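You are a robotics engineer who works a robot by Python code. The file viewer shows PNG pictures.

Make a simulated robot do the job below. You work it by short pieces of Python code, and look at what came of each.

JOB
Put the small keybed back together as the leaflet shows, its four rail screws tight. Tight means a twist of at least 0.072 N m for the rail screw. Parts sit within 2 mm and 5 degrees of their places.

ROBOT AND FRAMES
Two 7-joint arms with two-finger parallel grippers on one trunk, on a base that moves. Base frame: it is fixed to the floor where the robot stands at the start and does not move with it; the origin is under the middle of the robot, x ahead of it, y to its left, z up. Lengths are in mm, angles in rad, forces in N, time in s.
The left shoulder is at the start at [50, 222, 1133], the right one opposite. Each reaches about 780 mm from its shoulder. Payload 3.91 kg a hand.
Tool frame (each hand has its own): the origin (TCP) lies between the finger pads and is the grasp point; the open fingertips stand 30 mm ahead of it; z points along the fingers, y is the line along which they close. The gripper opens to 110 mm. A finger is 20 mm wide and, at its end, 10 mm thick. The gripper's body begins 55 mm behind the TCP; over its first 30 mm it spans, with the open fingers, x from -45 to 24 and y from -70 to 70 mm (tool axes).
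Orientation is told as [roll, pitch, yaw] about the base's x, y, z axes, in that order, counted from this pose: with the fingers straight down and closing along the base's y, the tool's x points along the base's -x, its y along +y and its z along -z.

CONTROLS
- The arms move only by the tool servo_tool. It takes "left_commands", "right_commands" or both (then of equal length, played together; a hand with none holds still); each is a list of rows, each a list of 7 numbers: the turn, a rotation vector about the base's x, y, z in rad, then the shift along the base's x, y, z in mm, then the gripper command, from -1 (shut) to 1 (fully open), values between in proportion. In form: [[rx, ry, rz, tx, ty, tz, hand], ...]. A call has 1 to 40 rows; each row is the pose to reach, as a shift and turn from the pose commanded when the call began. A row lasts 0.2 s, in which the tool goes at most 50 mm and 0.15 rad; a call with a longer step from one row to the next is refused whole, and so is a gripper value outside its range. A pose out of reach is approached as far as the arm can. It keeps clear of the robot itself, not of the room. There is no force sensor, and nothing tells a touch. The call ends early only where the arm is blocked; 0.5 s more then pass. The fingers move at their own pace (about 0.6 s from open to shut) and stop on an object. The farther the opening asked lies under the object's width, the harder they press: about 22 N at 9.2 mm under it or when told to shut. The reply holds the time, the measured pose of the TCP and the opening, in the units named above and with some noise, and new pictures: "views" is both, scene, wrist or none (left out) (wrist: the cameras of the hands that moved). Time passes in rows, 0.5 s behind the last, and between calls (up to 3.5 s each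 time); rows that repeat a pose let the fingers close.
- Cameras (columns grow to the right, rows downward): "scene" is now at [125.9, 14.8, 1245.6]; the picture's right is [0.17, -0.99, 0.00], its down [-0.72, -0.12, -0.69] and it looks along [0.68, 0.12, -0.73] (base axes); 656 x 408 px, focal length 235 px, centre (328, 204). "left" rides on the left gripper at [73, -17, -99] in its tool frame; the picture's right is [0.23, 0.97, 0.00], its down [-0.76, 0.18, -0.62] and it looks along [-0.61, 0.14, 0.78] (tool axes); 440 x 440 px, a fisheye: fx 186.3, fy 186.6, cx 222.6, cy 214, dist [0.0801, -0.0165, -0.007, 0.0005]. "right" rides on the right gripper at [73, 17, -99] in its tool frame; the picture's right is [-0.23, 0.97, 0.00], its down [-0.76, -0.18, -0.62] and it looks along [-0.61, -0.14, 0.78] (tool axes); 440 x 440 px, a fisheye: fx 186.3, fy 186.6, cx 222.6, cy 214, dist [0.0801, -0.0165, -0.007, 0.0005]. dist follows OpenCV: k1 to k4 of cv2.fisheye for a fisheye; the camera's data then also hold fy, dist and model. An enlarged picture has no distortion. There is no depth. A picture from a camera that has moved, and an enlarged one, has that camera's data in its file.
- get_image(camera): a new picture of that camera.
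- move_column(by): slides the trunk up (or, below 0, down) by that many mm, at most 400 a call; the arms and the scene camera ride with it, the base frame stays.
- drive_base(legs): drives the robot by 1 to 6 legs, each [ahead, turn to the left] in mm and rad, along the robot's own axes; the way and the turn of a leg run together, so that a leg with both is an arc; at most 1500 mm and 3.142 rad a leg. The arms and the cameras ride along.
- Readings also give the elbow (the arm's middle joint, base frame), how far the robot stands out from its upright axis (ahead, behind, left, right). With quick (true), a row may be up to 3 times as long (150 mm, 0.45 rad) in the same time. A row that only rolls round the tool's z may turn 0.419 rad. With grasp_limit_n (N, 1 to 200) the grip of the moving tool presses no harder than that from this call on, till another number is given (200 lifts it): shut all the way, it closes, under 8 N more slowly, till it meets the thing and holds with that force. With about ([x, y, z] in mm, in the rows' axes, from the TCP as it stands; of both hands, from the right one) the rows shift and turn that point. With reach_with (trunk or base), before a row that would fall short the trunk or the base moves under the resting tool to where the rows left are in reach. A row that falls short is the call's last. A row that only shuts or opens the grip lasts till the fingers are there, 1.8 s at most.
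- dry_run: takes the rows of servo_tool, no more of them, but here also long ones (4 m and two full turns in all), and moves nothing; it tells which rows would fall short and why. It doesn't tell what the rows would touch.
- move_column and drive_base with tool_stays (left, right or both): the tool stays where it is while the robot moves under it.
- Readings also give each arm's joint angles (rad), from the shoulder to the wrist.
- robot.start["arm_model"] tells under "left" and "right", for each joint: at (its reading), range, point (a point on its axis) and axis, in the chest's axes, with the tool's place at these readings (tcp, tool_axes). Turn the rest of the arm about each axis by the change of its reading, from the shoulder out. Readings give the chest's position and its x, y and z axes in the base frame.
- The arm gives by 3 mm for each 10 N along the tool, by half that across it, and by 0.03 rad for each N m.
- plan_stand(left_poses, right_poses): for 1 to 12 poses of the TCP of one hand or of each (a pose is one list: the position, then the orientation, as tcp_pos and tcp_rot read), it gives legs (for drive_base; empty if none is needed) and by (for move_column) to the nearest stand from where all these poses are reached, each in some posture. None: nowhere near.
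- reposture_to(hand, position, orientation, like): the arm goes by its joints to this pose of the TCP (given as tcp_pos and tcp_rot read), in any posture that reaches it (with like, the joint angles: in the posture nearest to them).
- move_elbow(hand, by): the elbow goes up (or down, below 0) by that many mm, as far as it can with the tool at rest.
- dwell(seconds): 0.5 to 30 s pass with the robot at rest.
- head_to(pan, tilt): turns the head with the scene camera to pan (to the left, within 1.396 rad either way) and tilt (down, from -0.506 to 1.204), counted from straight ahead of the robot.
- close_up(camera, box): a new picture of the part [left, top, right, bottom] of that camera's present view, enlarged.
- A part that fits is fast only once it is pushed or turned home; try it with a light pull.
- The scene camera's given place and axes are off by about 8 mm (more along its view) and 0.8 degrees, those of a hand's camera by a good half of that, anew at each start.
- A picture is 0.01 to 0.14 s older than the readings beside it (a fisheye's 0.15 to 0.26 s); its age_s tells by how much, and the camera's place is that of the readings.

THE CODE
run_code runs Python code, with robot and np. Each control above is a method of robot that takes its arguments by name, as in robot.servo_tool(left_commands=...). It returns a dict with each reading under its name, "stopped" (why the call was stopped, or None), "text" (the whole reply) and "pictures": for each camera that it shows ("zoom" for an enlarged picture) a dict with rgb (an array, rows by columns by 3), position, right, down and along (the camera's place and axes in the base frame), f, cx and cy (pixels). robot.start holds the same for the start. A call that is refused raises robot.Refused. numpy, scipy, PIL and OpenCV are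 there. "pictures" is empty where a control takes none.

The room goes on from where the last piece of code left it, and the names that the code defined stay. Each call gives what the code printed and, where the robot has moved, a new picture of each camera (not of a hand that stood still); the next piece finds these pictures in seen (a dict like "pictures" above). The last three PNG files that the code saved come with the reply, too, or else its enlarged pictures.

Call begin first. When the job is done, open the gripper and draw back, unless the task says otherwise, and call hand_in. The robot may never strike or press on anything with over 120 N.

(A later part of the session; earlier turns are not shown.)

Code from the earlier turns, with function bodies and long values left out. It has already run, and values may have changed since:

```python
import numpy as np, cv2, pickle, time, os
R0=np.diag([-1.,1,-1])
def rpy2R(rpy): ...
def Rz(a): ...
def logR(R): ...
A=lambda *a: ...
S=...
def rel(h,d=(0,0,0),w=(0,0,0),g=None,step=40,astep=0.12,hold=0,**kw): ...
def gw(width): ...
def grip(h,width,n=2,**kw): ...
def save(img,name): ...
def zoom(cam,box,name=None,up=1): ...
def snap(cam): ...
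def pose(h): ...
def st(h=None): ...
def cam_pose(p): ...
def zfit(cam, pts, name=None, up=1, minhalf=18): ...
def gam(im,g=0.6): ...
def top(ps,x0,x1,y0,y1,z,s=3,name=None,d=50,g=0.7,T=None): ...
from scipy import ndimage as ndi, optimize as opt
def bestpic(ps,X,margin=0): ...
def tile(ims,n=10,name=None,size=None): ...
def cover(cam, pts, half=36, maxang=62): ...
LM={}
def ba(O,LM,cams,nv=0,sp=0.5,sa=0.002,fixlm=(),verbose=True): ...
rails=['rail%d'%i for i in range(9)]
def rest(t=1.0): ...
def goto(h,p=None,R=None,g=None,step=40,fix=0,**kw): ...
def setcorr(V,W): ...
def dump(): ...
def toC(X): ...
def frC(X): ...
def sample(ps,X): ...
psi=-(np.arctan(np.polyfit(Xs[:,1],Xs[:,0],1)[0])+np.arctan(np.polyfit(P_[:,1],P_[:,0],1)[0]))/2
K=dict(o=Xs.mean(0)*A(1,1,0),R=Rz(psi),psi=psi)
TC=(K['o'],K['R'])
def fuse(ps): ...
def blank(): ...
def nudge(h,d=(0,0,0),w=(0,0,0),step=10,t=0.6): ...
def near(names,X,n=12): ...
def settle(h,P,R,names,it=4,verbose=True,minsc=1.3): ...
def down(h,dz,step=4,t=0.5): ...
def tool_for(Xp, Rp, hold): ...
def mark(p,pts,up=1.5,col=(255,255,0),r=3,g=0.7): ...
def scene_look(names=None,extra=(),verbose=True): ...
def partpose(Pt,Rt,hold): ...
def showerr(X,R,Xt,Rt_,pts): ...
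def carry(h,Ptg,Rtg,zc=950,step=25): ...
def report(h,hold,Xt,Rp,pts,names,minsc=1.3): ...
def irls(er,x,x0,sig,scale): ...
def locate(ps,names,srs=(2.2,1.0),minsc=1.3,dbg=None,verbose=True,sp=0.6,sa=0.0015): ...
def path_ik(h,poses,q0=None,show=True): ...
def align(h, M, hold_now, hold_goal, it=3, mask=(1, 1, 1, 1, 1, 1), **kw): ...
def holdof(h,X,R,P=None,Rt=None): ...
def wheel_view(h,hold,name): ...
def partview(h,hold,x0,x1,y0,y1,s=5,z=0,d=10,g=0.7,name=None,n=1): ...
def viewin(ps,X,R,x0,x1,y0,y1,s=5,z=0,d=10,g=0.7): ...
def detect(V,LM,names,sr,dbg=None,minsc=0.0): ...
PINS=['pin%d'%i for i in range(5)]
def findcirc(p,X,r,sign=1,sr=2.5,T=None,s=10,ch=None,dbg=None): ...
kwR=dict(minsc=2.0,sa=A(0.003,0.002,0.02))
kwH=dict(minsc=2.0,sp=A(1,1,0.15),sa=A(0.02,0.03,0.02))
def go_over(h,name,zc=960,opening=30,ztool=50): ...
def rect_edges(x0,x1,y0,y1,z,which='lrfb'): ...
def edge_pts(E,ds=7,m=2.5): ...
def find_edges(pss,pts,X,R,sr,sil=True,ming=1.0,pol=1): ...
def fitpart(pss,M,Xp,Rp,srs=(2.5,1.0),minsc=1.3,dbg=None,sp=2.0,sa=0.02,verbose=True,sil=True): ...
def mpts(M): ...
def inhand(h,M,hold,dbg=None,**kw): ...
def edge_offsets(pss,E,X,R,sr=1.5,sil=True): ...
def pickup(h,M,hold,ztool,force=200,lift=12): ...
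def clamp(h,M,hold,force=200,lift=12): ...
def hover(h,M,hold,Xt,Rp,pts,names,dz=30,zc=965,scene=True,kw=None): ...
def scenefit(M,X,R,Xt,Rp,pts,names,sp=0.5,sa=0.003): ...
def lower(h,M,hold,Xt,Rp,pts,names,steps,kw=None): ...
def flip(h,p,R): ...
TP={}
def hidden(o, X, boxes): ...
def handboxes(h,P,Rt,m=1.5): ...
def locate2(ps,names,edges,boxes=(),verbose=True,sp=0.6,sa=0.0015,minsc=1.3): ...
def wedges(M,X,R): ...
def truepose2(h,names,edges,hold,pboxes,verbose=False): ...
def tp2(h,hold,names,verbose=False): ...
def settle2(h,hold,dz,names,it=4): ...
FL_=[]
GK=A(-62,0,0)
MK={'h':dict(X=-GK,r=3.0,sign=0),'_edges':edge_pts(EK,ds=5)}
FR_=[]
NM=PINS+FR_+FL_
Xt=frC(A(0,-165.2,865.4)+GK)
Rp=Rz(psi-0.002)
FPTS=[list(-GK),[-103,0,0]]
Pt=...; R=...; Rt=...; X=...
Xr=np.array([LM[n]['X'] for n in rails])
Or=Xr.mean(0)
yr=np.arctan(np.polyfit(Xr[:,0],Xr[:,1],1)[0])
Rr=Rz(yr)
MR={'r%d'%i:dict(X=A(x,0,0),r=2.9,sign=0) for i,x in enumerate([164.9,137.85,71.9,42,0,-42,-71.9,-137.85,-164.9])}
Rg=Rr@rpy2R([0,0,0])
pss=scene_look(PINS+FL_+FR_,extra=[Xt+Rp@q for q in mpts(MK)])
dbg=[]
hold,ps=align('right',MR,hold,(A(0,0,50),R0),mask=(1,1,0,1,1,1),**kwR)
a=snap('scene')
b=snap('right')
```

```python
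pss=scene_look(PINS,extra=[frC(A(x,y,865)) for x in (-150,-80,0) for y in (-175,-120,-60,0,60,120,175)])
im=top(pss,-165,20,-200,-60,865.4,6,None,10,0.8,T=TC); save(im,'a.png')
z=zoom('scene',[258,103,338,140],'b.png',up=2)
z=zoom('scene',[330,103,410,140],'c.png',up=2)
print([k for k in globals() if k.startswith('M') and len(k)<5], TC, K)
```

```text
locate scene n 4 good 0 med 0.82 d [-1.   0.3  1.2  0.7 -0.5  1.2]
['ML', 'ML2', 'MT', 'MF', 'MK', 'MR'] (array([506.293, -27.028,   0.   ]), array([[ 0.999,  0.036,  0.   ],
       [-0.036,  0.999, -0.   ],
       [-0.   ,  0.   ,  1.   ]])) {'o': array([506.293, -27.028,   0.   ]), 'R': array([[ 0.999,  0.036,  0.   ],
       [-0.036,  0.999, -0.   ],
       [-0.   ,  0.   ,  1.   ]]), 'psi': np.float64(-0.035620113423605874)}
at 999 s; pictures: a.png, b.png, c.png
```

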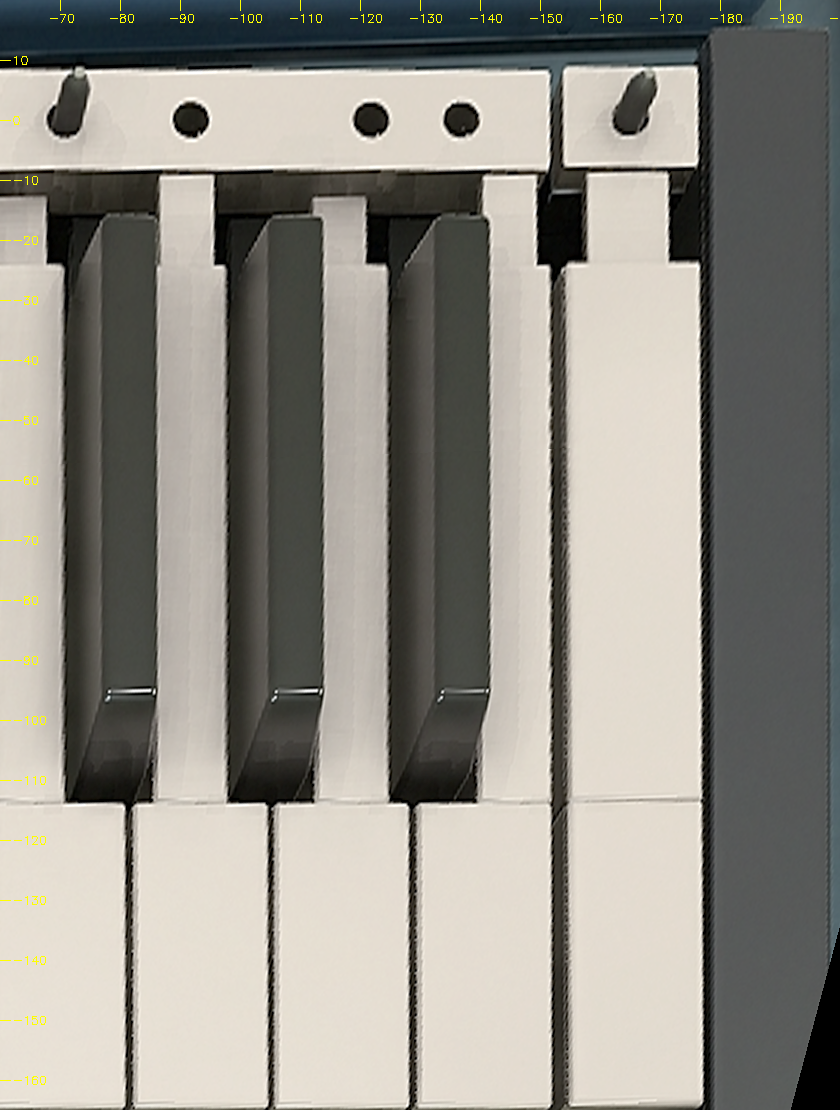

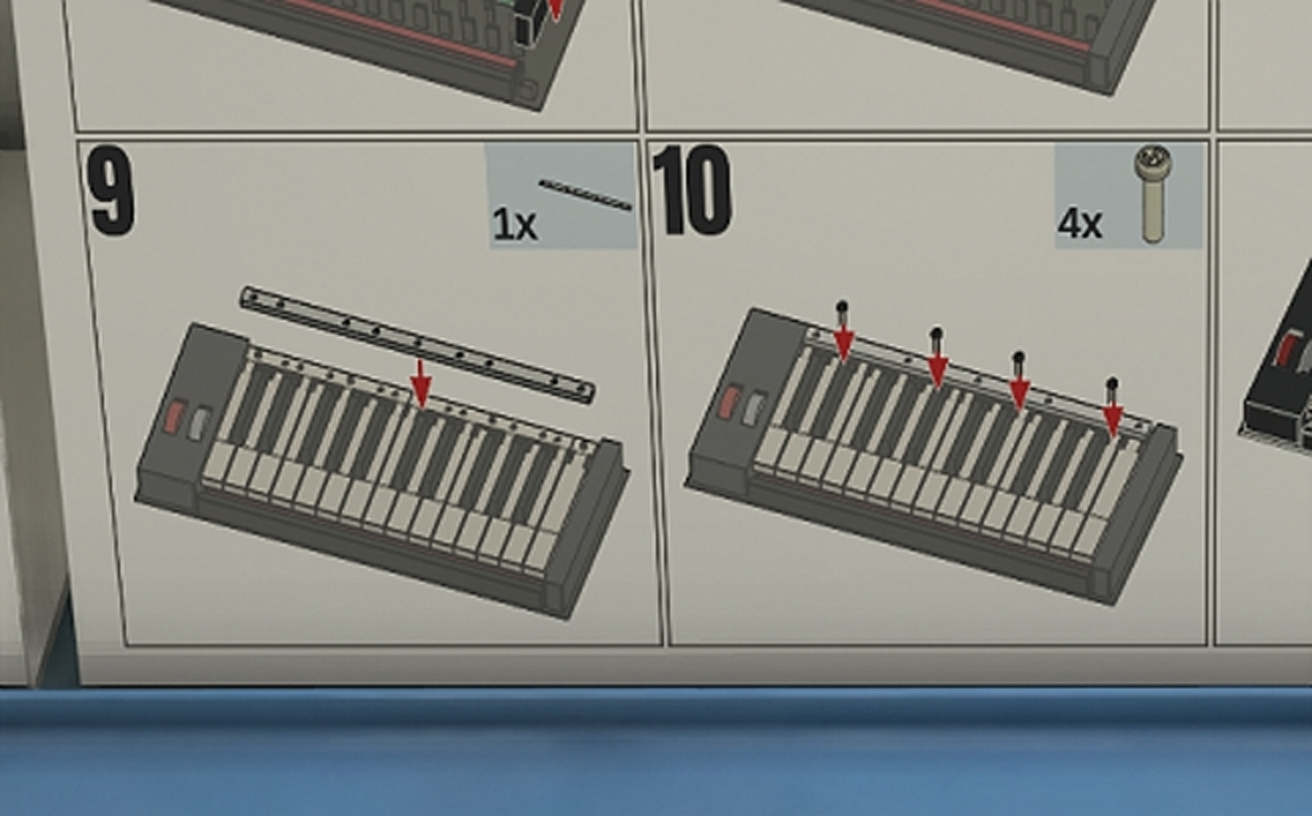

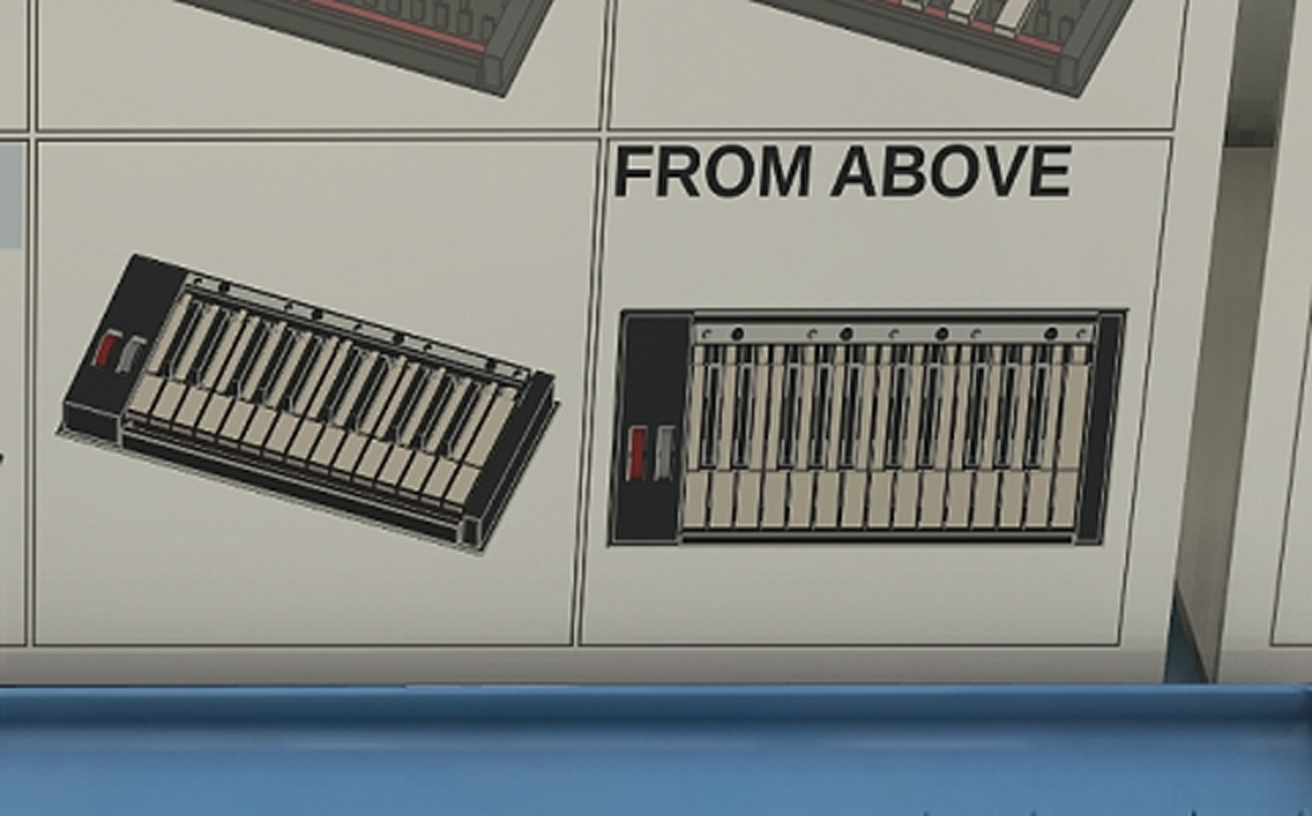

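```python
h='right'; psi=K['psi']
Prail,Rrail=pose(h)
rel(h,[0,0,70],step=25)
Pv=frC(A(-30,-150,935)); goto(h,[Pv[0],Pv[1],960],Rz(psi)@R0,g=gw(100),step=25); goto(h,Pv,Rz(psi)@R0,step=15); rest(); st(h)
V1=cover(h,[frC(A(x,y,865)) for x in (-160,-120,-80,-40,0) for y in (-185,-160,-130,-100,-70)],half=45,maxang=70)
locate(V1,PINS+FR_)
im=top(V1,-175,20,-200,-60,865.4,6,None,10,0.8,T=TC); save(im,'a.png')
print({k:toC(LM[k]['X']).round(2) for k in PINS+FR_}, [ (k,LM[k]['r']) for k in PINS])
```

```text
right [ 470.6 -174.6  932.3] [ 0.002 -0.001 -0.035] w 100.1 q [ 1.11  1.06 -1.1   1.91  1.38 -1.7   1.07] elb [ 306. -411. 1091.]
locate right n 5 good 5 med 0.11 d [ 0.3 -0.9  0.5 -1.2 -0.6  0.5]
{'pin0': array([  0.  , 164.95, 873.55]), 'pin1': array([ -0.  ,  71.9 , 873.55]), 'pin2': array([  0.  ,   0.  , 873.55]), 'pin3': array([  0.  , -71.9 , 873.55]), 'pin4': array([  -0.  , -164.8 ,  873.55]), 'fR1': array([ -0.38, -27.46, 864.97]), 'fR2': array([ -0.35, -42.36, 865.01]), 'fR4': array([ -0.25, -93.46, 865.14]), 'fR5': array([  -0.2 , -123.36,  865.22]), 'fR6': array([  -0.17, -138.21,  865.26])} [('pin0', 0.8), ('pin1', 0.8), ('pin2', 0.8), ('pin3', 0.8), ('pin4', 0.8)]
at 1004 s; pictures: scene, right, a.png
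```

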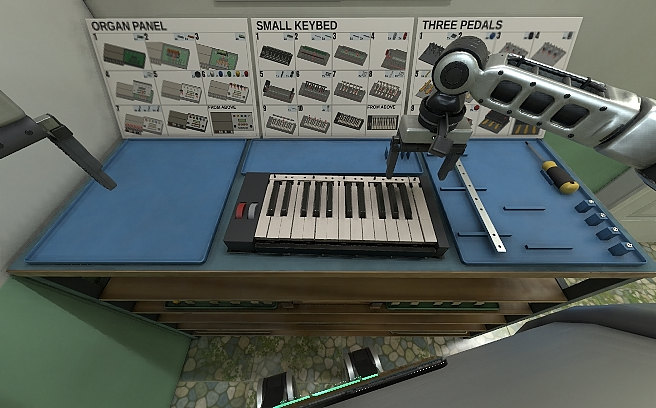

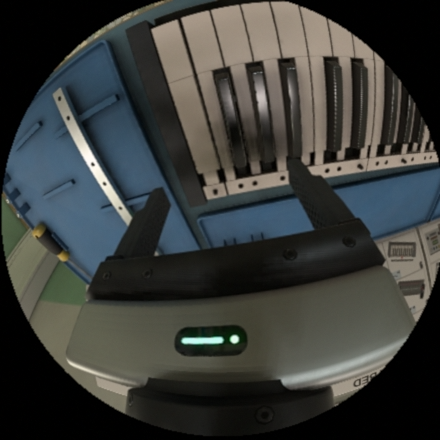

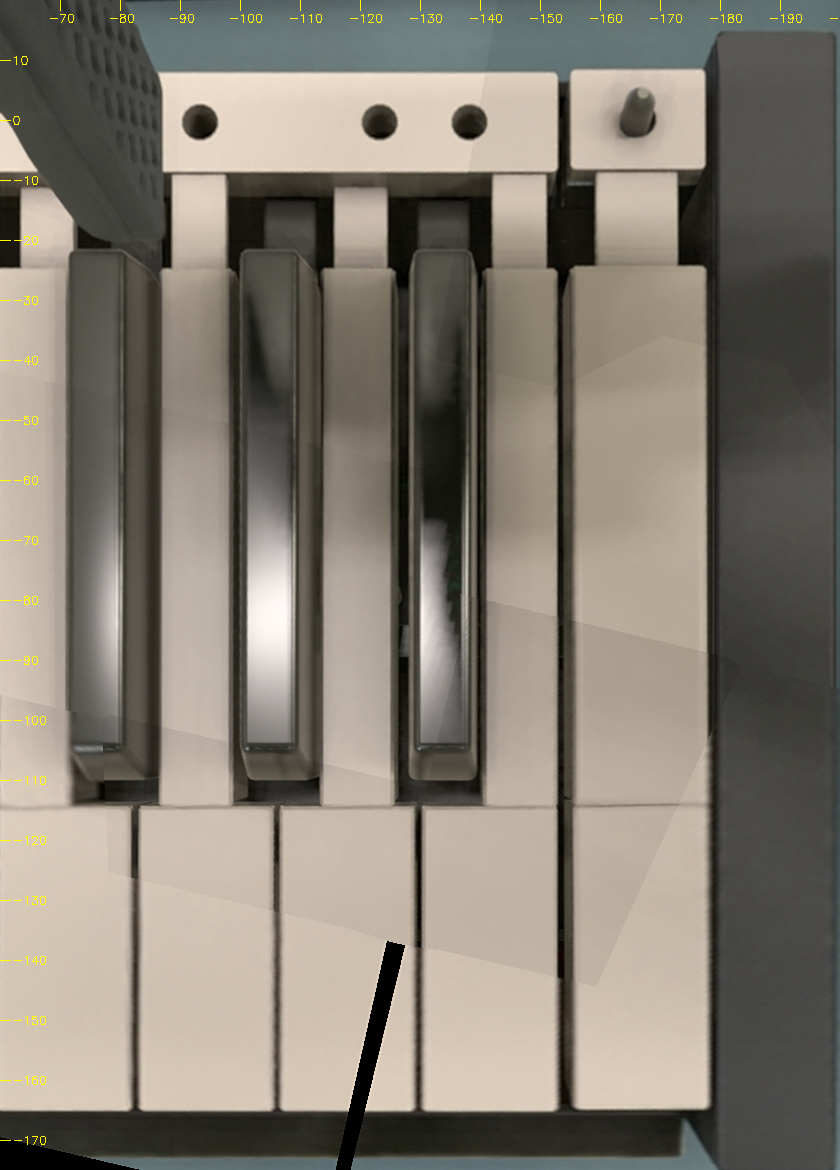

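```python
Pv=frC(A(20,-179.6,915)); goto(h,Pv,Rz(psi)@R0,step=15); rest(); st(h)
V2=cover(h,[frC(A(x,y,865)) for x in (-160,-120,-80,-40,0) for y in (-185,-160,-130,-100,-70)],half=37,maxang=75)
locate(V2,PINS+FR_); print('cam',toC(cam_pose(V2[0])[0]))
im=top(V2,-30,15,-190,-130,865.4,20,None,5,0.8,T=TC); save(im,'a.png')
for V in (V1,V2):
    out=[]
    for X,r,sg in [(LM['pin4']['X'],0.8,LM['pin4']['sign']),(LM['pin3']['X'],0.8,LM['pin4']['sign']),(frC(A(0,-166.2,865.4)),3.0,0),(frC(A(0,-138.2,865.4)),3.0,0),(frC(A(0,-93.4,865.4)),3.0,0)]:
        p=bestpic(V,X,12); Y,uv,sc=findcirc(p,X,r,sg,1.5); out.append((toC(Y).round(2),round(sc,1)))
    print(out)
def yedges(V,x,y0,y1,z=865.4):
    ys=np.arange(y0,y1,0.05); X=np.stack(np.broadcast_arrays(np.linspace(x-3,x+3,13)[:,None],ys[None,:],np.full((1,1),z)),-1)@TC[1].T+TC[0]
    pr=np.sqrt(sample(V,X).astype(float).mean(2)+4).mean(0); g=ndi.gaussian_filter1d(pr,3,order=1)*20
    return [(round(ys[i],2),round(g[i],1)) for i in range(2,len(ys)-2) if abs(g[i])>1.2 and abs(g[i])>=abs(g[i-1]) and abs(g[i])>abs(g[i+1])]
for V in (V1,V2):
    for x in (-4.8,-30,-100,-155): print(x,[(float(a),float(b)) for a,b in yedges(V,x,-185,-125)])
```

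```text
right [ 519.  -206.9  917. ] [-0.005 -0.002 -0.033] w 100.1 q [ 1.11  1.03 -1.11  1.69  1.34 -1.66  0.87] elb [ 311. -405. 1089.]
locate right n 5 good 5 med 0.06 d [ 0.2 -0.7 -0.5 -1.3 -0.   0.8]
cam [ -52.597 -164.445 1018.105]
[(array([  -0.89, -165.54,  873.55]), 0.7), (array([  0.38, -73.29, 873.55]), 0.1), (array([   0.  , -166.25,  865.4 ]), 2.2), (array([  -0.37, -138.26,  865.4 ]), 3.5), (array([ -0.35, -93.32, 865.4 ]), 3.6)]
[(array([  -0.75, -165.69,  873.55]), 0.8), (array([ -0.86, -73.13, 873.55]), 0.8), (array([   0.06, -166.34,  865.4 ]), 2.0), (array([  -0.28, -138.32,  865.4 ]), 3.3), (array([ -0.35, -93.48, 865.4 ]), 3.7)]
-4.8 [(-179.9, -3.5), (-178.75, -1.9), (-177.65, 16.0), (-168.45, -1.2), (-155.0, -13.2), (-153.1, 17.8), (-140.6, -1.6), (-135.9, 1.7), (-125.7, -1.7)]
-30 [(-179.7, -2.4), (-179.15, 2.3), (-178.75, -2.1), (-177.75, 10.6), (-155.85, -3.3), (-155.35, -3.9), (-153.8, -5.4), (-152.95, 11.7), (-142.2, -1.4), (-141.1, -8.6), (-140.6, 1.8), (-140.15, -2.1), (-139.5, 8.7), (-138.55, -6.5), (-138.05, 2.6), (-129.65, -1.9), (-129.0, 5.3), (-128.2, -7.8), (-126.3, 4.8), (-125.75, -2.7), (-125.25, 6.3)]
-100 [(-179.6, -3.0), (-179.05, 1.5), (-178.0, 12.1), (-156.0, -5.1), (-155.5, -4.0), (-153.95, -5.6), (-152.95, 13.5), (-141.1, -9.1), (-140.1, -5.8), (-139.55, 10.5), (-138.55, -6.4), (-138.0, 4.9), (-136.95, -1.4), (-130.05, -8.0), (-129.45, -2.5), (-128.9, 6.2), (-128.15, -9.6), (-126.9, -2.0), (-126.4, 8.4), (-125.7, 2.6), (-125.2, 5.0)]
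-155 [(-179.4, -4.6), (-178.5, 9.4), (-155.55, -6.4), (-154.05, -4.8), (-153.25, 9.8), (-130.2, -9.1), (-129.35, 8.9)]
-4.8 [(-179.95, -2.5), (-179.0, 1.4), (-177.55, 12.5), (-155.1, -18.2), (-154.5, 4.4), (-154.1, -3.7), (-153.5, 8.8), (-153.1, 12.5), (-140.75, -1.7), (-136.7, 1.4), (-135.9, 1.3), (-125.7, -1.8)]
-30 [(-180.0, -4.7), (-179.3, 1.9), (-178.55, -1.8), (-177.7, 14.3), (-156.4, -1.6), (-155.25, -16.2), (-153.8, 6.8), (-152.95, 12.2), (-152.25, 2.2), (-141.05, -11.7), (-139.8, -1.3), (-138.9, 2.7), (-136.5, -5.0), (-135.9, 14.2), (-135.45, -5.5), (-135.1, 5.4), (-134.6, 1.9), (-127.8, -11.2), (-127.0, 2.6), (-126.55, -7.4), (-125.85, 8.8), (-125.2, 4.2)]
-100 [(-184.05, -1.3), (-152.85, 9.4), (-152.25, 9.9), (-141.15, -8.6), (-139.85, -2.2), (-139.0, 3.3), (-136.55, -5.5), (-126.65, -3.0), (-125.95, 5.2), (-125.2, 2.1)]
-155 []
at 1006 s; pictures: scene, right, a.png
```

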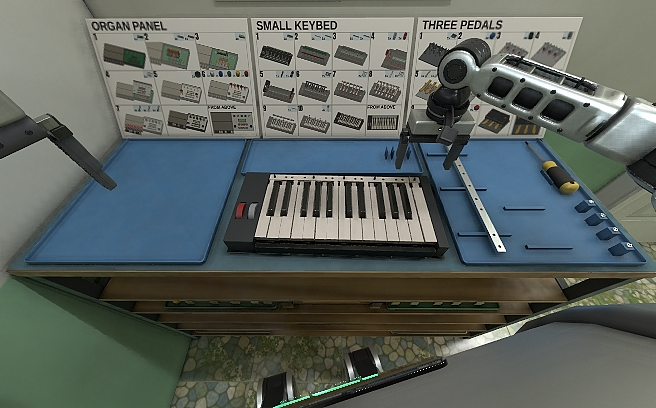

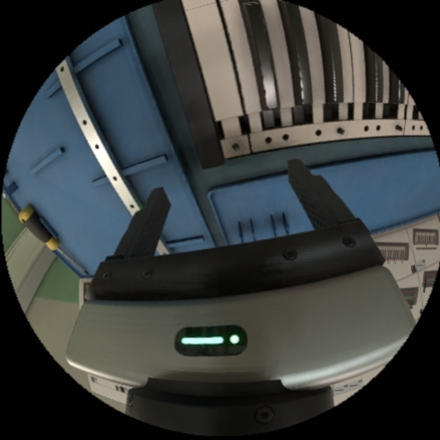

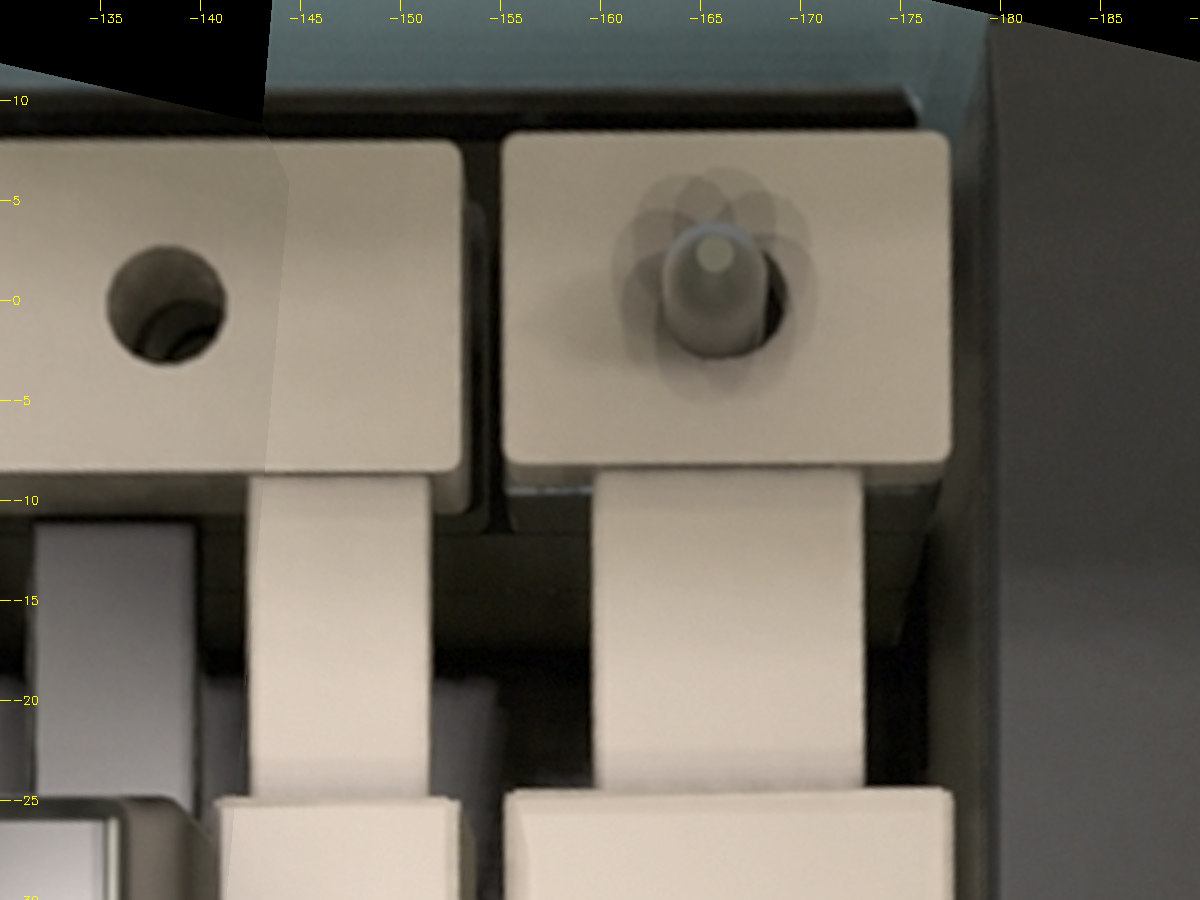

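```python
VV=[V1,V2]
for (x,y) in [(20,-100),(-30,-60),(20,-20),(-30,30),(20,70),(10,130)]:
    goto(h,frC(A(x,y,925)),Rz(psi)@R0,step=20); rest()
    V=cover(h,[LM[k]['X'] for k in PINS+FL_+FR_ if abs(toC(LM[k]['X'])[1]-y-15)<110],half=37,maxang=62); fuse(V); VV.append(V)
st(h)
for V in VV[2:]: locate(V,FL_+FR_)
for k in PINS: LM[k]['k']=0.35
dbg=[]; O=detect(VV,LM,PINS+FL_+FR_,1.8,dbg,1.5); tile(dbg,14,'a.png',size=80)
```

```text
right [522.6 100.9 926.1] [ 0.004 -0.003 -0.034] w 100.1 q [ 1.3   0.13 -1.23  1.11  1.19 -1.71  1.19] elb [ 388. -149. 1081.]
locate right n 5 good 5 med 0.07 d [ 0.7 -1.1 -0.1 -1.3 -0.7  0.7]
locate right n 5 good 4 med 0.12 d [-0.3 -0.3 -0.  -0.8  0.4  0.6]
locate right n 8 good 4 med 0.23 d [-0.1 -1.3 -0.  -0.4  0.  -3.4]
locate right n 4 good 3 med 0.09 d [ 0.8 -1.5 -0.2 -1.8 -0.6 -0.9]
locate right n 5 good 5 med 0.02 d [ 1.4 -1.5  0.6 -1.7 -1.6 -0. ]
locate right n 5 good 5 med 0.04 d [ 0.1 -0.8  0.2 -0.7 -0.2 -0.7]
at 1019 s; pictures: scene, right, a.png
```

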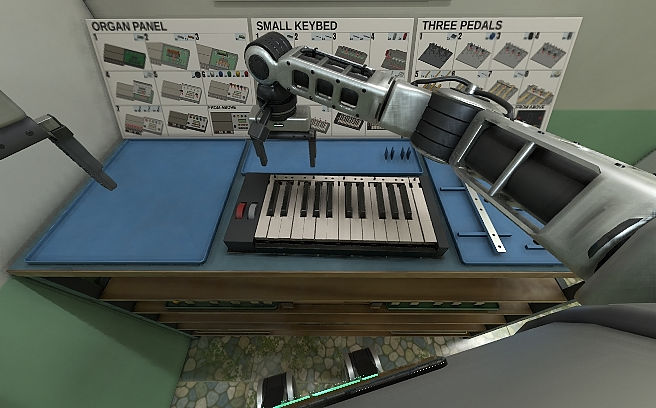

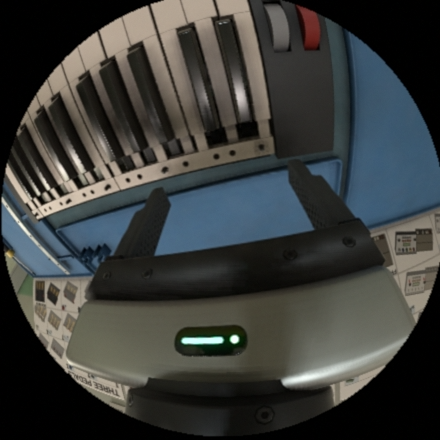

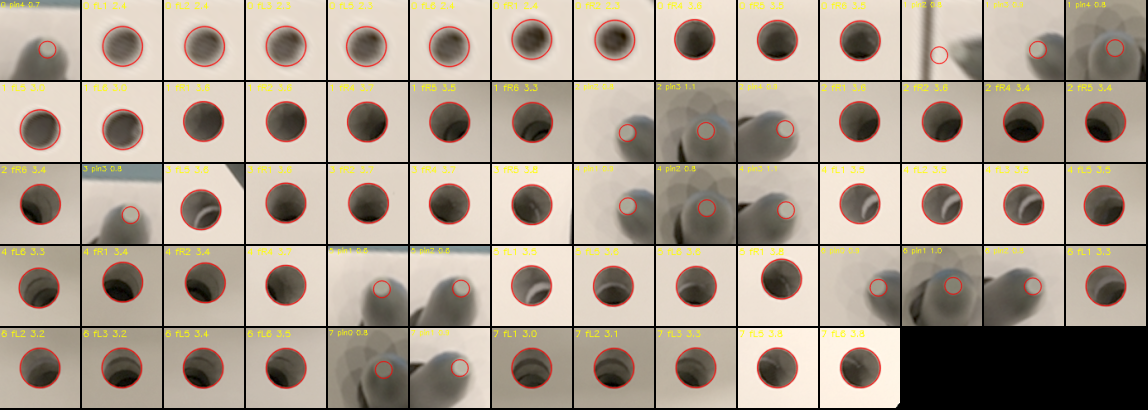

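```python
O2=[o for o in O if not(o[0]==1 and o[1]=='pin2') and not (o[0]<2 and o[1].startswith('fL'))]
old={k:LM[k]['X'].copy() for k in FL_+FR_}
e,Wc=ba(O2,LM,[],nv=len(VV),sp=0.7,sa=0.002,fixlm=PINS)
for k in FL_+FR_: print(k,toC(old[k]).round(2),toC(LM[k]['X']).round(2))
print(Wc*A(1,1,1,1e3,1e3,1e3))
print([(o[0],o[1],round(float(x),2)) for o,x in zip(O2,e) if o[1].startswith('pin')])
```

```text
n 59 median 0.022 p90 0.06 per view [0.03, 0.02, 0.02, 0.02, 0.02, 0.04, 0.03, 0.02]
fL1 [  0.72 137.19 865.3 ] [  0.65 138.55 865.64]
fL2 [  0.72 122.29 865.28] [  0.63 123.56 865.61]
fL3 [  0.73  92.34 865.24] [  0.62  93.57 865.63]
fL5 [  0.75  41.29 865.18] [  0.54  42.59 865.74]
fL6 [  0.75  26.44 865.16] [  0.52  27.6  865.75]
fR1 [ -0.38 -27.46 864.97] [  0.35 -26.54 865.76]
fR2 [ -0.35 -42.36 865.01] [  0.36 -41.51 865.69]
fR4 [ -0.25 -93.46 865.14] [  0.34 -92.39 865.78]
fR5 [  -0.2  -123.36  865.22] [   0.38 -122.36  865.72]
fR6 [  -0.17 -138.21  865.26] [   0.38 -137.36  865.67]
[[ 0.448 -0.756  0.42  -0.525 -0.924 -1.068]
 [ 0.093 -0.343  0.12  -0.326 -0.125 -0.453]
 [ 0.922  0.372  0.778  0.111 -1.4   -0.453]
 [-0.054  0.314  0.856  0.221 -0.514  0.365]
 [-0.969 -0.387  1.269  0.224  0.565  0.177]
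 [ 0.491 -0.485  0.524 -0.737 -0.911 -0.304]
 [ 0.912 -0.531  2.048 -0.113 -1.616  0.112]
 [-0.013  0.36   1.273  0.382 -0.48  -0.937]]
[(0, 'pin4', 0.03), (1, 'pin3', 0.02), (1, 'pin4', 0.01), (2, 'pin2', 0.02), (2, 'pin3', 0.04), (2, 'pin4', 0.05), (3, 'pin3', 0.01), (4, 'pin1', 0.01), (4, 'pin2', 0.01), (4, 'pin3', 0.0), (5, 'pin1', 0.07), (5, 'pin2', 0.03), (6, 'pin0', 0.09), (6, 'pin1', 0.08), (6, 'pin2', 0.03), (7, 'pin0', 0.05), (7, 'pin1', 0.06)]
at 1019 s; pictures: none, as the robot has not moved
```

```python
dump()
carry(h,Prail,Rrail,zc=965); grip(h,26); rest(); st(h)
hold=holdof(h,Or,Rr)
hold,ps=align(h,MR,hold,(A(0,0,49),R0.copy()),**kwR); print(hold[0],logR(R0.T@hold[1])*1e3)
down(h,17,step=3); hold=(hold[0]-A(0,0,17),hold[1])
hold,ps=align(h,MR,hold,(A(0,0,32),R0.copy()),**kwR); print(hold[0],logR(R0.T@hold[1])*1e3)
```

```text
right [ 502.7 -334.2  889.7] [ 0.001  0.008 -0.004] w 26.3 q [ 0.94  1.33 -1.06  1.64  1.42 -1.48  0.53] elb [ 249. -461. 1113.]
part n 5 + 0 good 5 med 0.02 d [-0.29 -0.79 -0.11  0.    0.02  0.69]
 err [-0.02  1.35 -0.39] [1.  8.  2.1]
 err [-0.33  0.63 -0.32] [-0.6 -0.9  2.8]
[-0.285 -0.599 48.678] [ 0.59   0.862 -2.753]
part n 5 + 0 good 5 med 0.03 d [ 0.23  0.69 -0.27  0.    0.25 -0.13]
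 err [-0.55 -0.08 -0.05] [-0.6 -1.1  2.9]
[-0.511  0.096 31.944] [ 0.593  1.114 -2.878]
at 1033 s; pictures: scene, right, 3792_zoom.png, 3797_zoom.png, 3798_zoom.png
```

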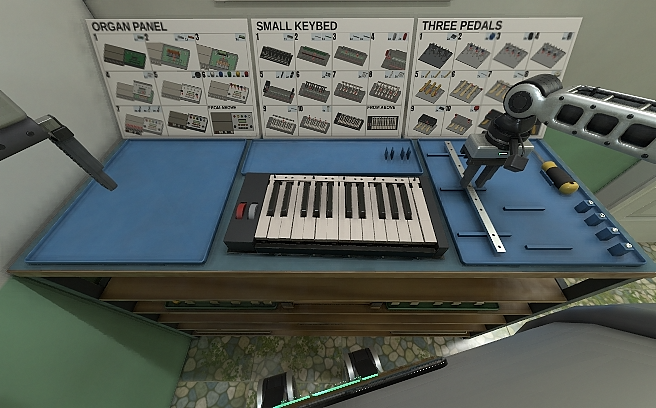

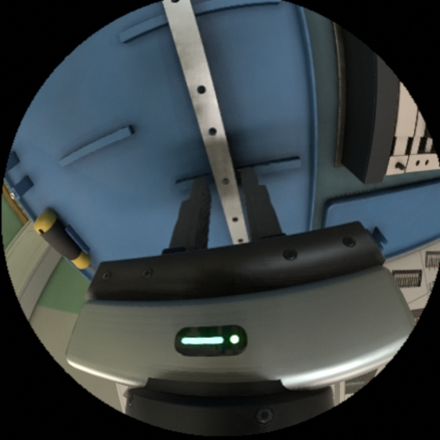

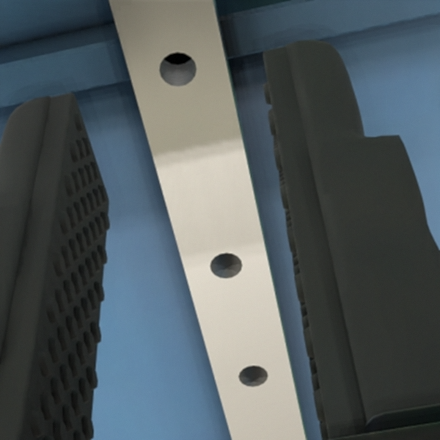

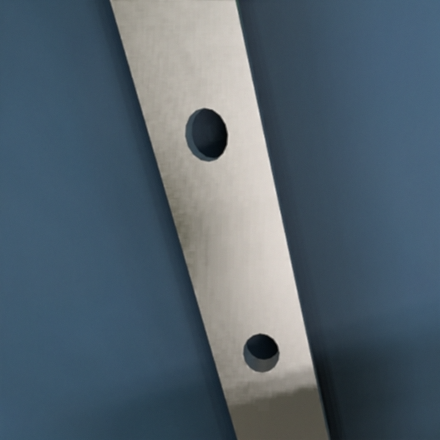

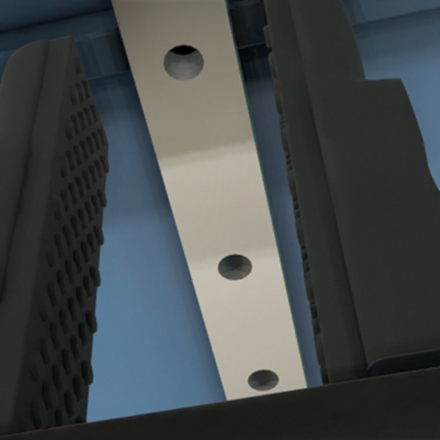

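```python
down(h,10,step=2); hold=(hold[0]-A(0,0,10),hold[1]); hold,ps=inhand(h,MR,hold,**kwR); print(hold[0],logR(R0.T@hold[1])*1e3)
grip(h,0,n=1,grasp_limit_n=12); grip(h,0,n=2,grasp_limit_n=200); rest(); st(h)
rel(h,[0,0,12],step=2); rest()
dbg=[]; hold,ps=inhand(h,MR,hold,dbg=dbg,**kwH); print(hold[0],logR(R0.T@hold[1])*1e3); tile(dbg,10,'a.png')
```

```text
part n 4 + 0 good 4 med 0.04 d [ 0.07 -0.43  0.67  0.    0.15  0.11]
[-0.584 -0.334 21.273] [ 0.594  1.263 -2.77 ]
right [ 501.4 -335.3  862.9] [ 0.     0.001 -0.003] w 15.3 q [ 0.89  1.31 -1.08  1.62  1.4  -1.4   0.53] elb [ 245. -462. 1106.]
part n 3 + 0 good 3 med 0.01 d [-0.03  0.16 -0.    0.01  3.37 -0.11]
[-0.555 -0.177 21.277] [ 0.588  4.636 -2.886]
at 1040 s; pictures: scene, right, a.png
```

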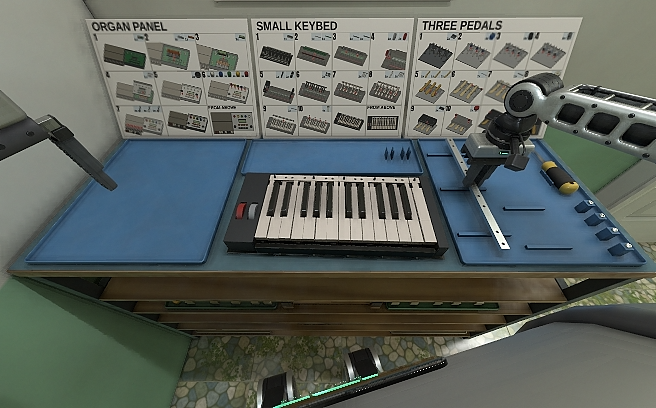

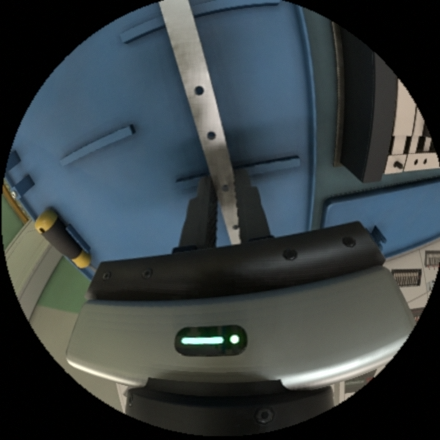

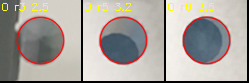

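```python
Rp=Rz(psi+np.pi/2); Xt=frC(A(0,0,873.7)); RP=[(164.9,0,0),(0,0,0),(-164.9,0,0)]
Ptg,Rtg=tool_for(Xt+A(0,0,40),Rp,hold); path_ik(h,[(pose(h)[0]+A(0,0,85),pose(h)[1]),(A(Ptg[0],Ptg[1],960),Rtg),(Ptg-A(0,0,40),Rtg)])
carry(h,Ptg,Rtg,zc=960,step=20); st(h)
dbg=[]; hold,ps=inhand(h,MR,hold,dbg=dbg,**kwH); print(hold[0],logR(R0.T@hold[1])*1e3)
NM=PINS+FL_+FR_
X,R,ps=report(h,hold,Xt,Rp,RP,NM,minsc=1.5); blank()
```

```text
[ 501. -336.  961.] [ 1.05  1.36 -0.98  1.68  1.48 -1.67  0.54] err 0.0001 elb [ 245. -465. 1125.]
[506. -28. 960.] [ 1.28  0.56 -1.17  1.58  1.32 -1.8  -0.35] err 0.0 elb [ 383. -282. 1087.]
[506. -28. 895.] [ 1.17  0.56 -1.23  1.55  1.23 -1.68 -0.38] err 0.0001 elb [ 374. -284. 1060.]
right [506.1 -27.3 935.5] [-0.001 -0.006  1.541] w 15.3 q [ 1.26  0.57 -1.22  1.58  1.31 -1.75 -0.36] elb [ 379. -286. 1079.]
part n 3 + 0 good 3 med 0.02 d [-0.   -0.   -0.01  0.67 -0.05  0.35]
[-0.553 -0.176 21.288] [ 0.56   3.969 -2.53 ]
few landmarks 2 2
  ends off (chassis axes): [array([-1.26,  1.04, 38.84]), array([-0.68,  1.04, 38.59]), array([-0.1 ,  1.04, 38.33])] rot [1.6 2.  3.5]
at 1047 s; pictures: scene, right
```

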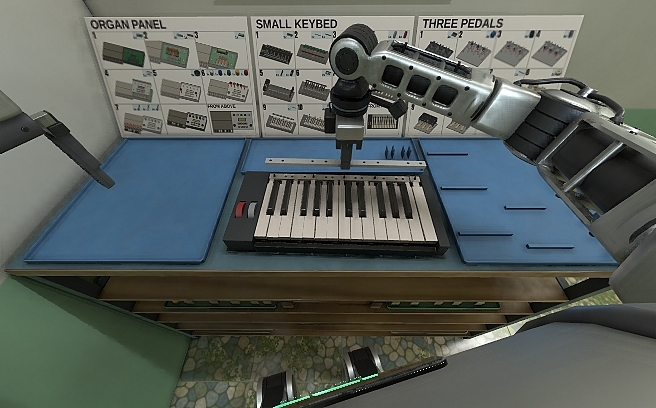

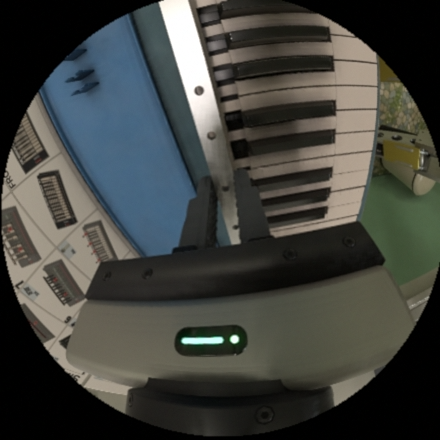

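```python
down(h,20,step=4); rest(0.5)
P,Rt=pose(h); X,R=partpose(P,Rt,hold); showerr(X,R,Xt,Rp,RP)
def railfit(X,R,names,show=True):
    pss=scene_look(names,extra=[X+R@q for q in mpts(MR)]); dbg=[]
    X2,R2=fitpart(pss,MR,X,R,minsc=1.6,sp=0.8,sa=A(0.004,0.004,0.004),srs=(2.2,1.0),dbg=dbg); showerr(X2,R2,Xt,Rp,RP)
    if show:
        d2=[]; detect([pss],LM,names,1.0,d2,1.0); tile(dbg+d2,12,'b.png',size=90)
    return X2,R2,pss
X2,R2,pss=railfit(X,R,NM)
top(pss,-40,40,-185,185,865.7,3.5,'a.png',20,0.8,T=TC);
```

```text
ends off (chassis axes): [array([-0.61,  0.25, 22.55]), array([-0.07,  0.25, 22.22]), array([ 0.48,  0.25, 21.88])] rot [ 2.  -0.5  3.3]
locate scene n 14 good 10 med 0.05 d [ 0.3 -0.1  0.1 -0.4 -0.9  0.7]
part n 8 + 0 good 8 med 0.04 d [ 1.18  0.19 -1.26  2.34 -0.08  1.16]
  ends off (chassis axes): [array([ 0.37,  0.47, 21.68]), array([ 1.11,  0.48, 20.96]), array([ 1.84,  0.48, 20.24])] rot [ 4.4 -0.6  4.5]
at 1050 s; pictures: scene, right, b.png, a.png
```

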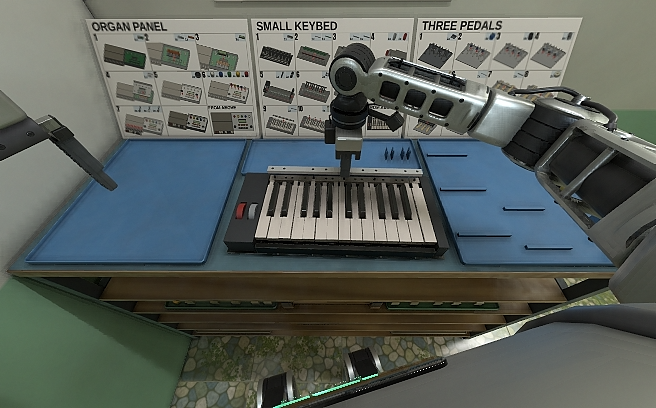

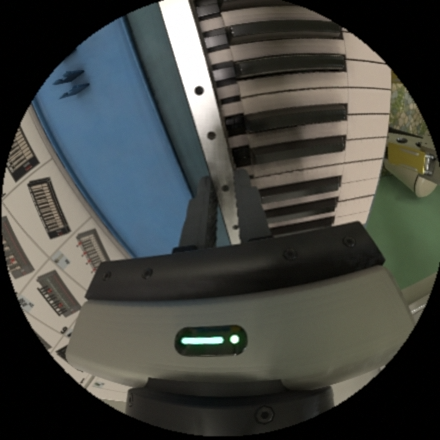

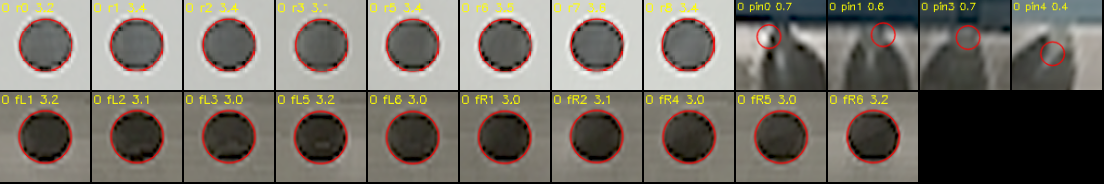

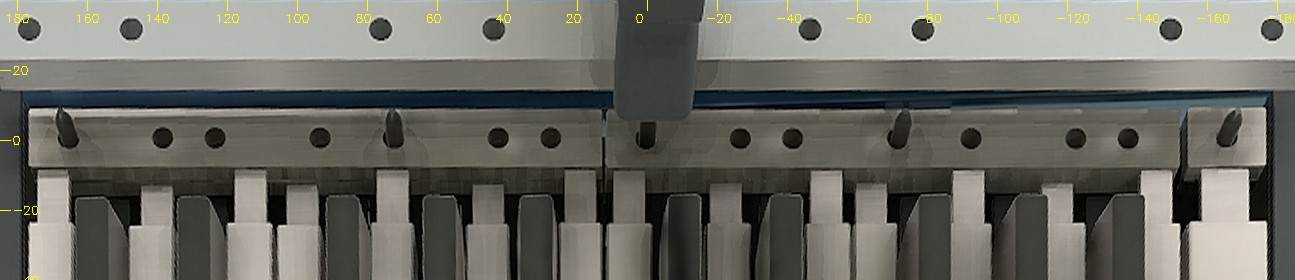

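```python
setcorr(VV,[np.zeros(6)]*len(VV))
for V in VV: locate(V,NM,verbose=False,minsc=1.5)
def xedges(V,y,x0,x1,z=865.7,hw=2.5,th=3):
    xs=np.arange(x0,x1,0.05); X=np.stack(np.broadcast_arrays(xs[None,:],np.linspace(y-hw,y+hw,13)[:,None],np.full((1,1),z)),-1)@TC[1].T+TC[0]
    pr=np.sqrt(sample(V,X).astype(float).mean(2)+4).mean(0); g=ndi.gaussian_filter1d(pr,3,order=1)*20
    return [(round(float(xs[i]),2),round(float(g[i]),1)) for i in range(2,len(xs)-2) if abs(g[i])>th and abs(g[i])>=abs(g[i-1]) and abs(g[i])>abs(g[i+1])]
Vw=cover(h,[frC(A(x,y,866)) for x in (-30,0) for y in (-140,-110,-80,-50,-20,10,40,70)],half=40,maxang=64); fuse(Vw)
print(toC(cam_pose(Vw[0])[0]))
a=top(Vw,-45,25,-150,60,865.7,6,None,10,0.8,T=TC); b=top(VV[2]+VV[4],-45,25,-150,60,865.7,6,None,10,0.8,T=TC); save(np.r_[a,b],'a.png')
for y in (-132,-106,-80,-37,-10,35):
    print(y,xedges(Vw,y,-28,-4),'|',xedges(VV[2] if y<-50 else VV[4],y,-28,-4))
```

```text
[ -13.922  -73.565 1017.767]
-132 [(-5.6, 6.6)] | [(-24.25, 10.7), (-10.4, -10.4), (-9.9, 7.2), (-7.95, 12.7)]
-106 [(-27.5, -3.2), (-24.4, 10.2), (-9.45, -8.6), (-8.75, 7.5), (-5.7, 19.0)] | [(-24.55, 5.9), (-24.1, -13.5), (-9.95, 7.2), (-8.0, 10.8)]
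-80 [(-27.4, -3.1), (-24.5, 7.6), (-9.3, -9.3), (-8.75, 7.4), (-5.8, 18.1)] | [(-25.7, -13.5), (-24.4, 7.6), (-9.9, 7.4), (-7.95, 11.2)]
-37 [(-27.55, -3.5), (-8.8, 8.3), (-5.9, 7.7)] | [(-24.0, -12.2), (-10.5, -6.3), (-9.95, 7.5), (-7.9, 12.1)]
-10 [(-8.75, 7.8), (-6.0, 7.1)] | [(-25.5, -5.7), (-24.4, 5.3), (-24.0, -12.0), (-9.95, 7.2), (-7.9, 10.7)]
35 [(-27.8, 3.6)] | [(-25.8, -7.9), (-24.7, 5.9), (-24.25, -5.5), (-10.2, 5.8), (-9.2, 3.4), (-7.75, 12.5)]
at 1050 s; pictures: a.png
```

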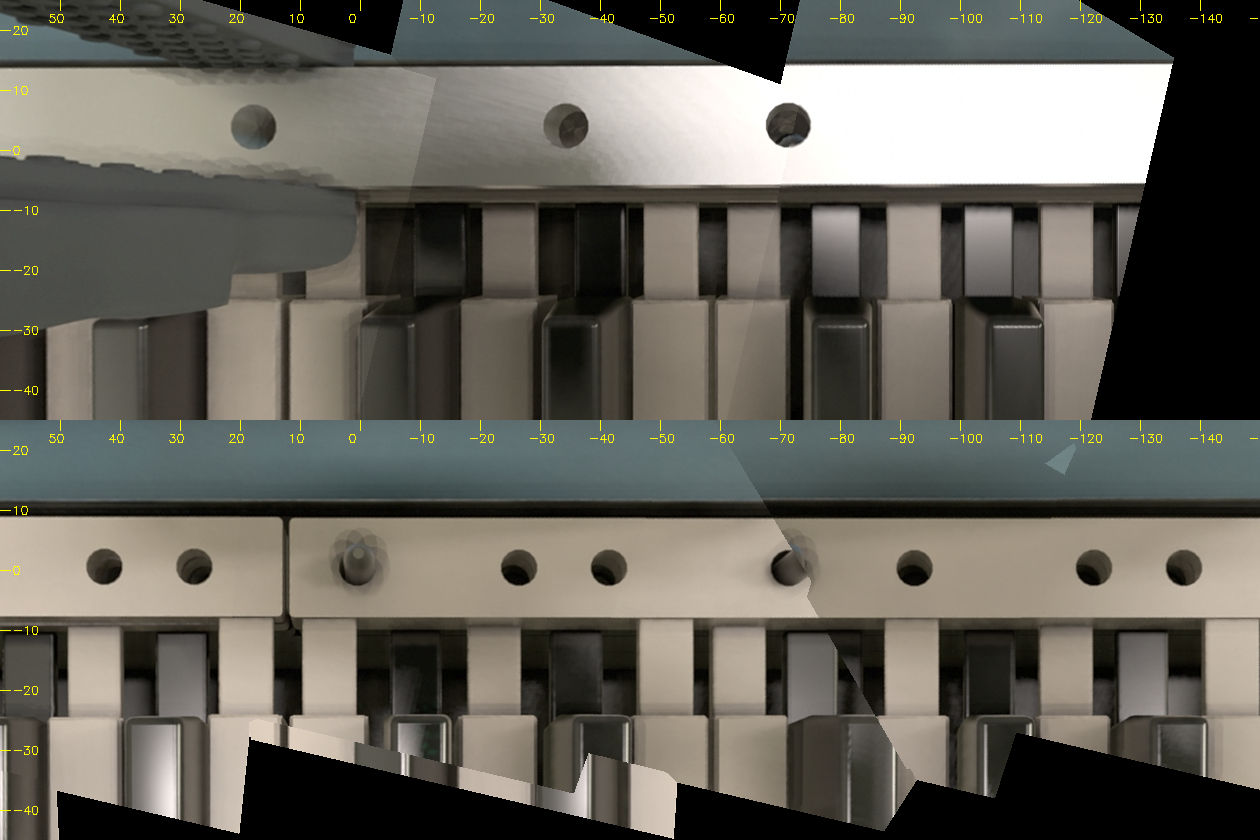

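```python
NH=FL_+FR_
nudge(h,-(X2-Xt)*A(1,1,0)); down(h,7,step=2); rest(0.5)
X3=X2+A(-1,0,-7); P,Rt=pose(h); X,R=partpose(P,Rt,hold); showerr(X,R,Xt,Rp,RP)
X2,R2,pss=railfit(X3,R2,NH)
top(pss,-40,40,-185,185,865.7,3.5,'a.png',20,0.8,T=TC);
```

```text
ends off (chassis axes): [array([-1.96, -1.98, 13.55]), array([-1.42, -1.98, 13.22]), array([-0.87, -1.97, 12.88])] rot [ 2.  -0.5  3.3]
locate scene n 10 good 10 med 0.03 d [ 0.3 -0.1  0.  -0.2 -0.9  0.7]
part n 8 + 0 good 8 med 0.04 d [-0.42 -1.02  0.19 -0.12  0.   -0.26]
  ends off (chassis axes): [array([-0.96, -0.6 , 14.86]), array([-0.27, -0.59, 14.16]), array([ 0.42, -0.59, 13.45])] rot [ 4.2 -0.6  4.2]
at 1053 s; pictures: scene, right, b.png, a.png
```

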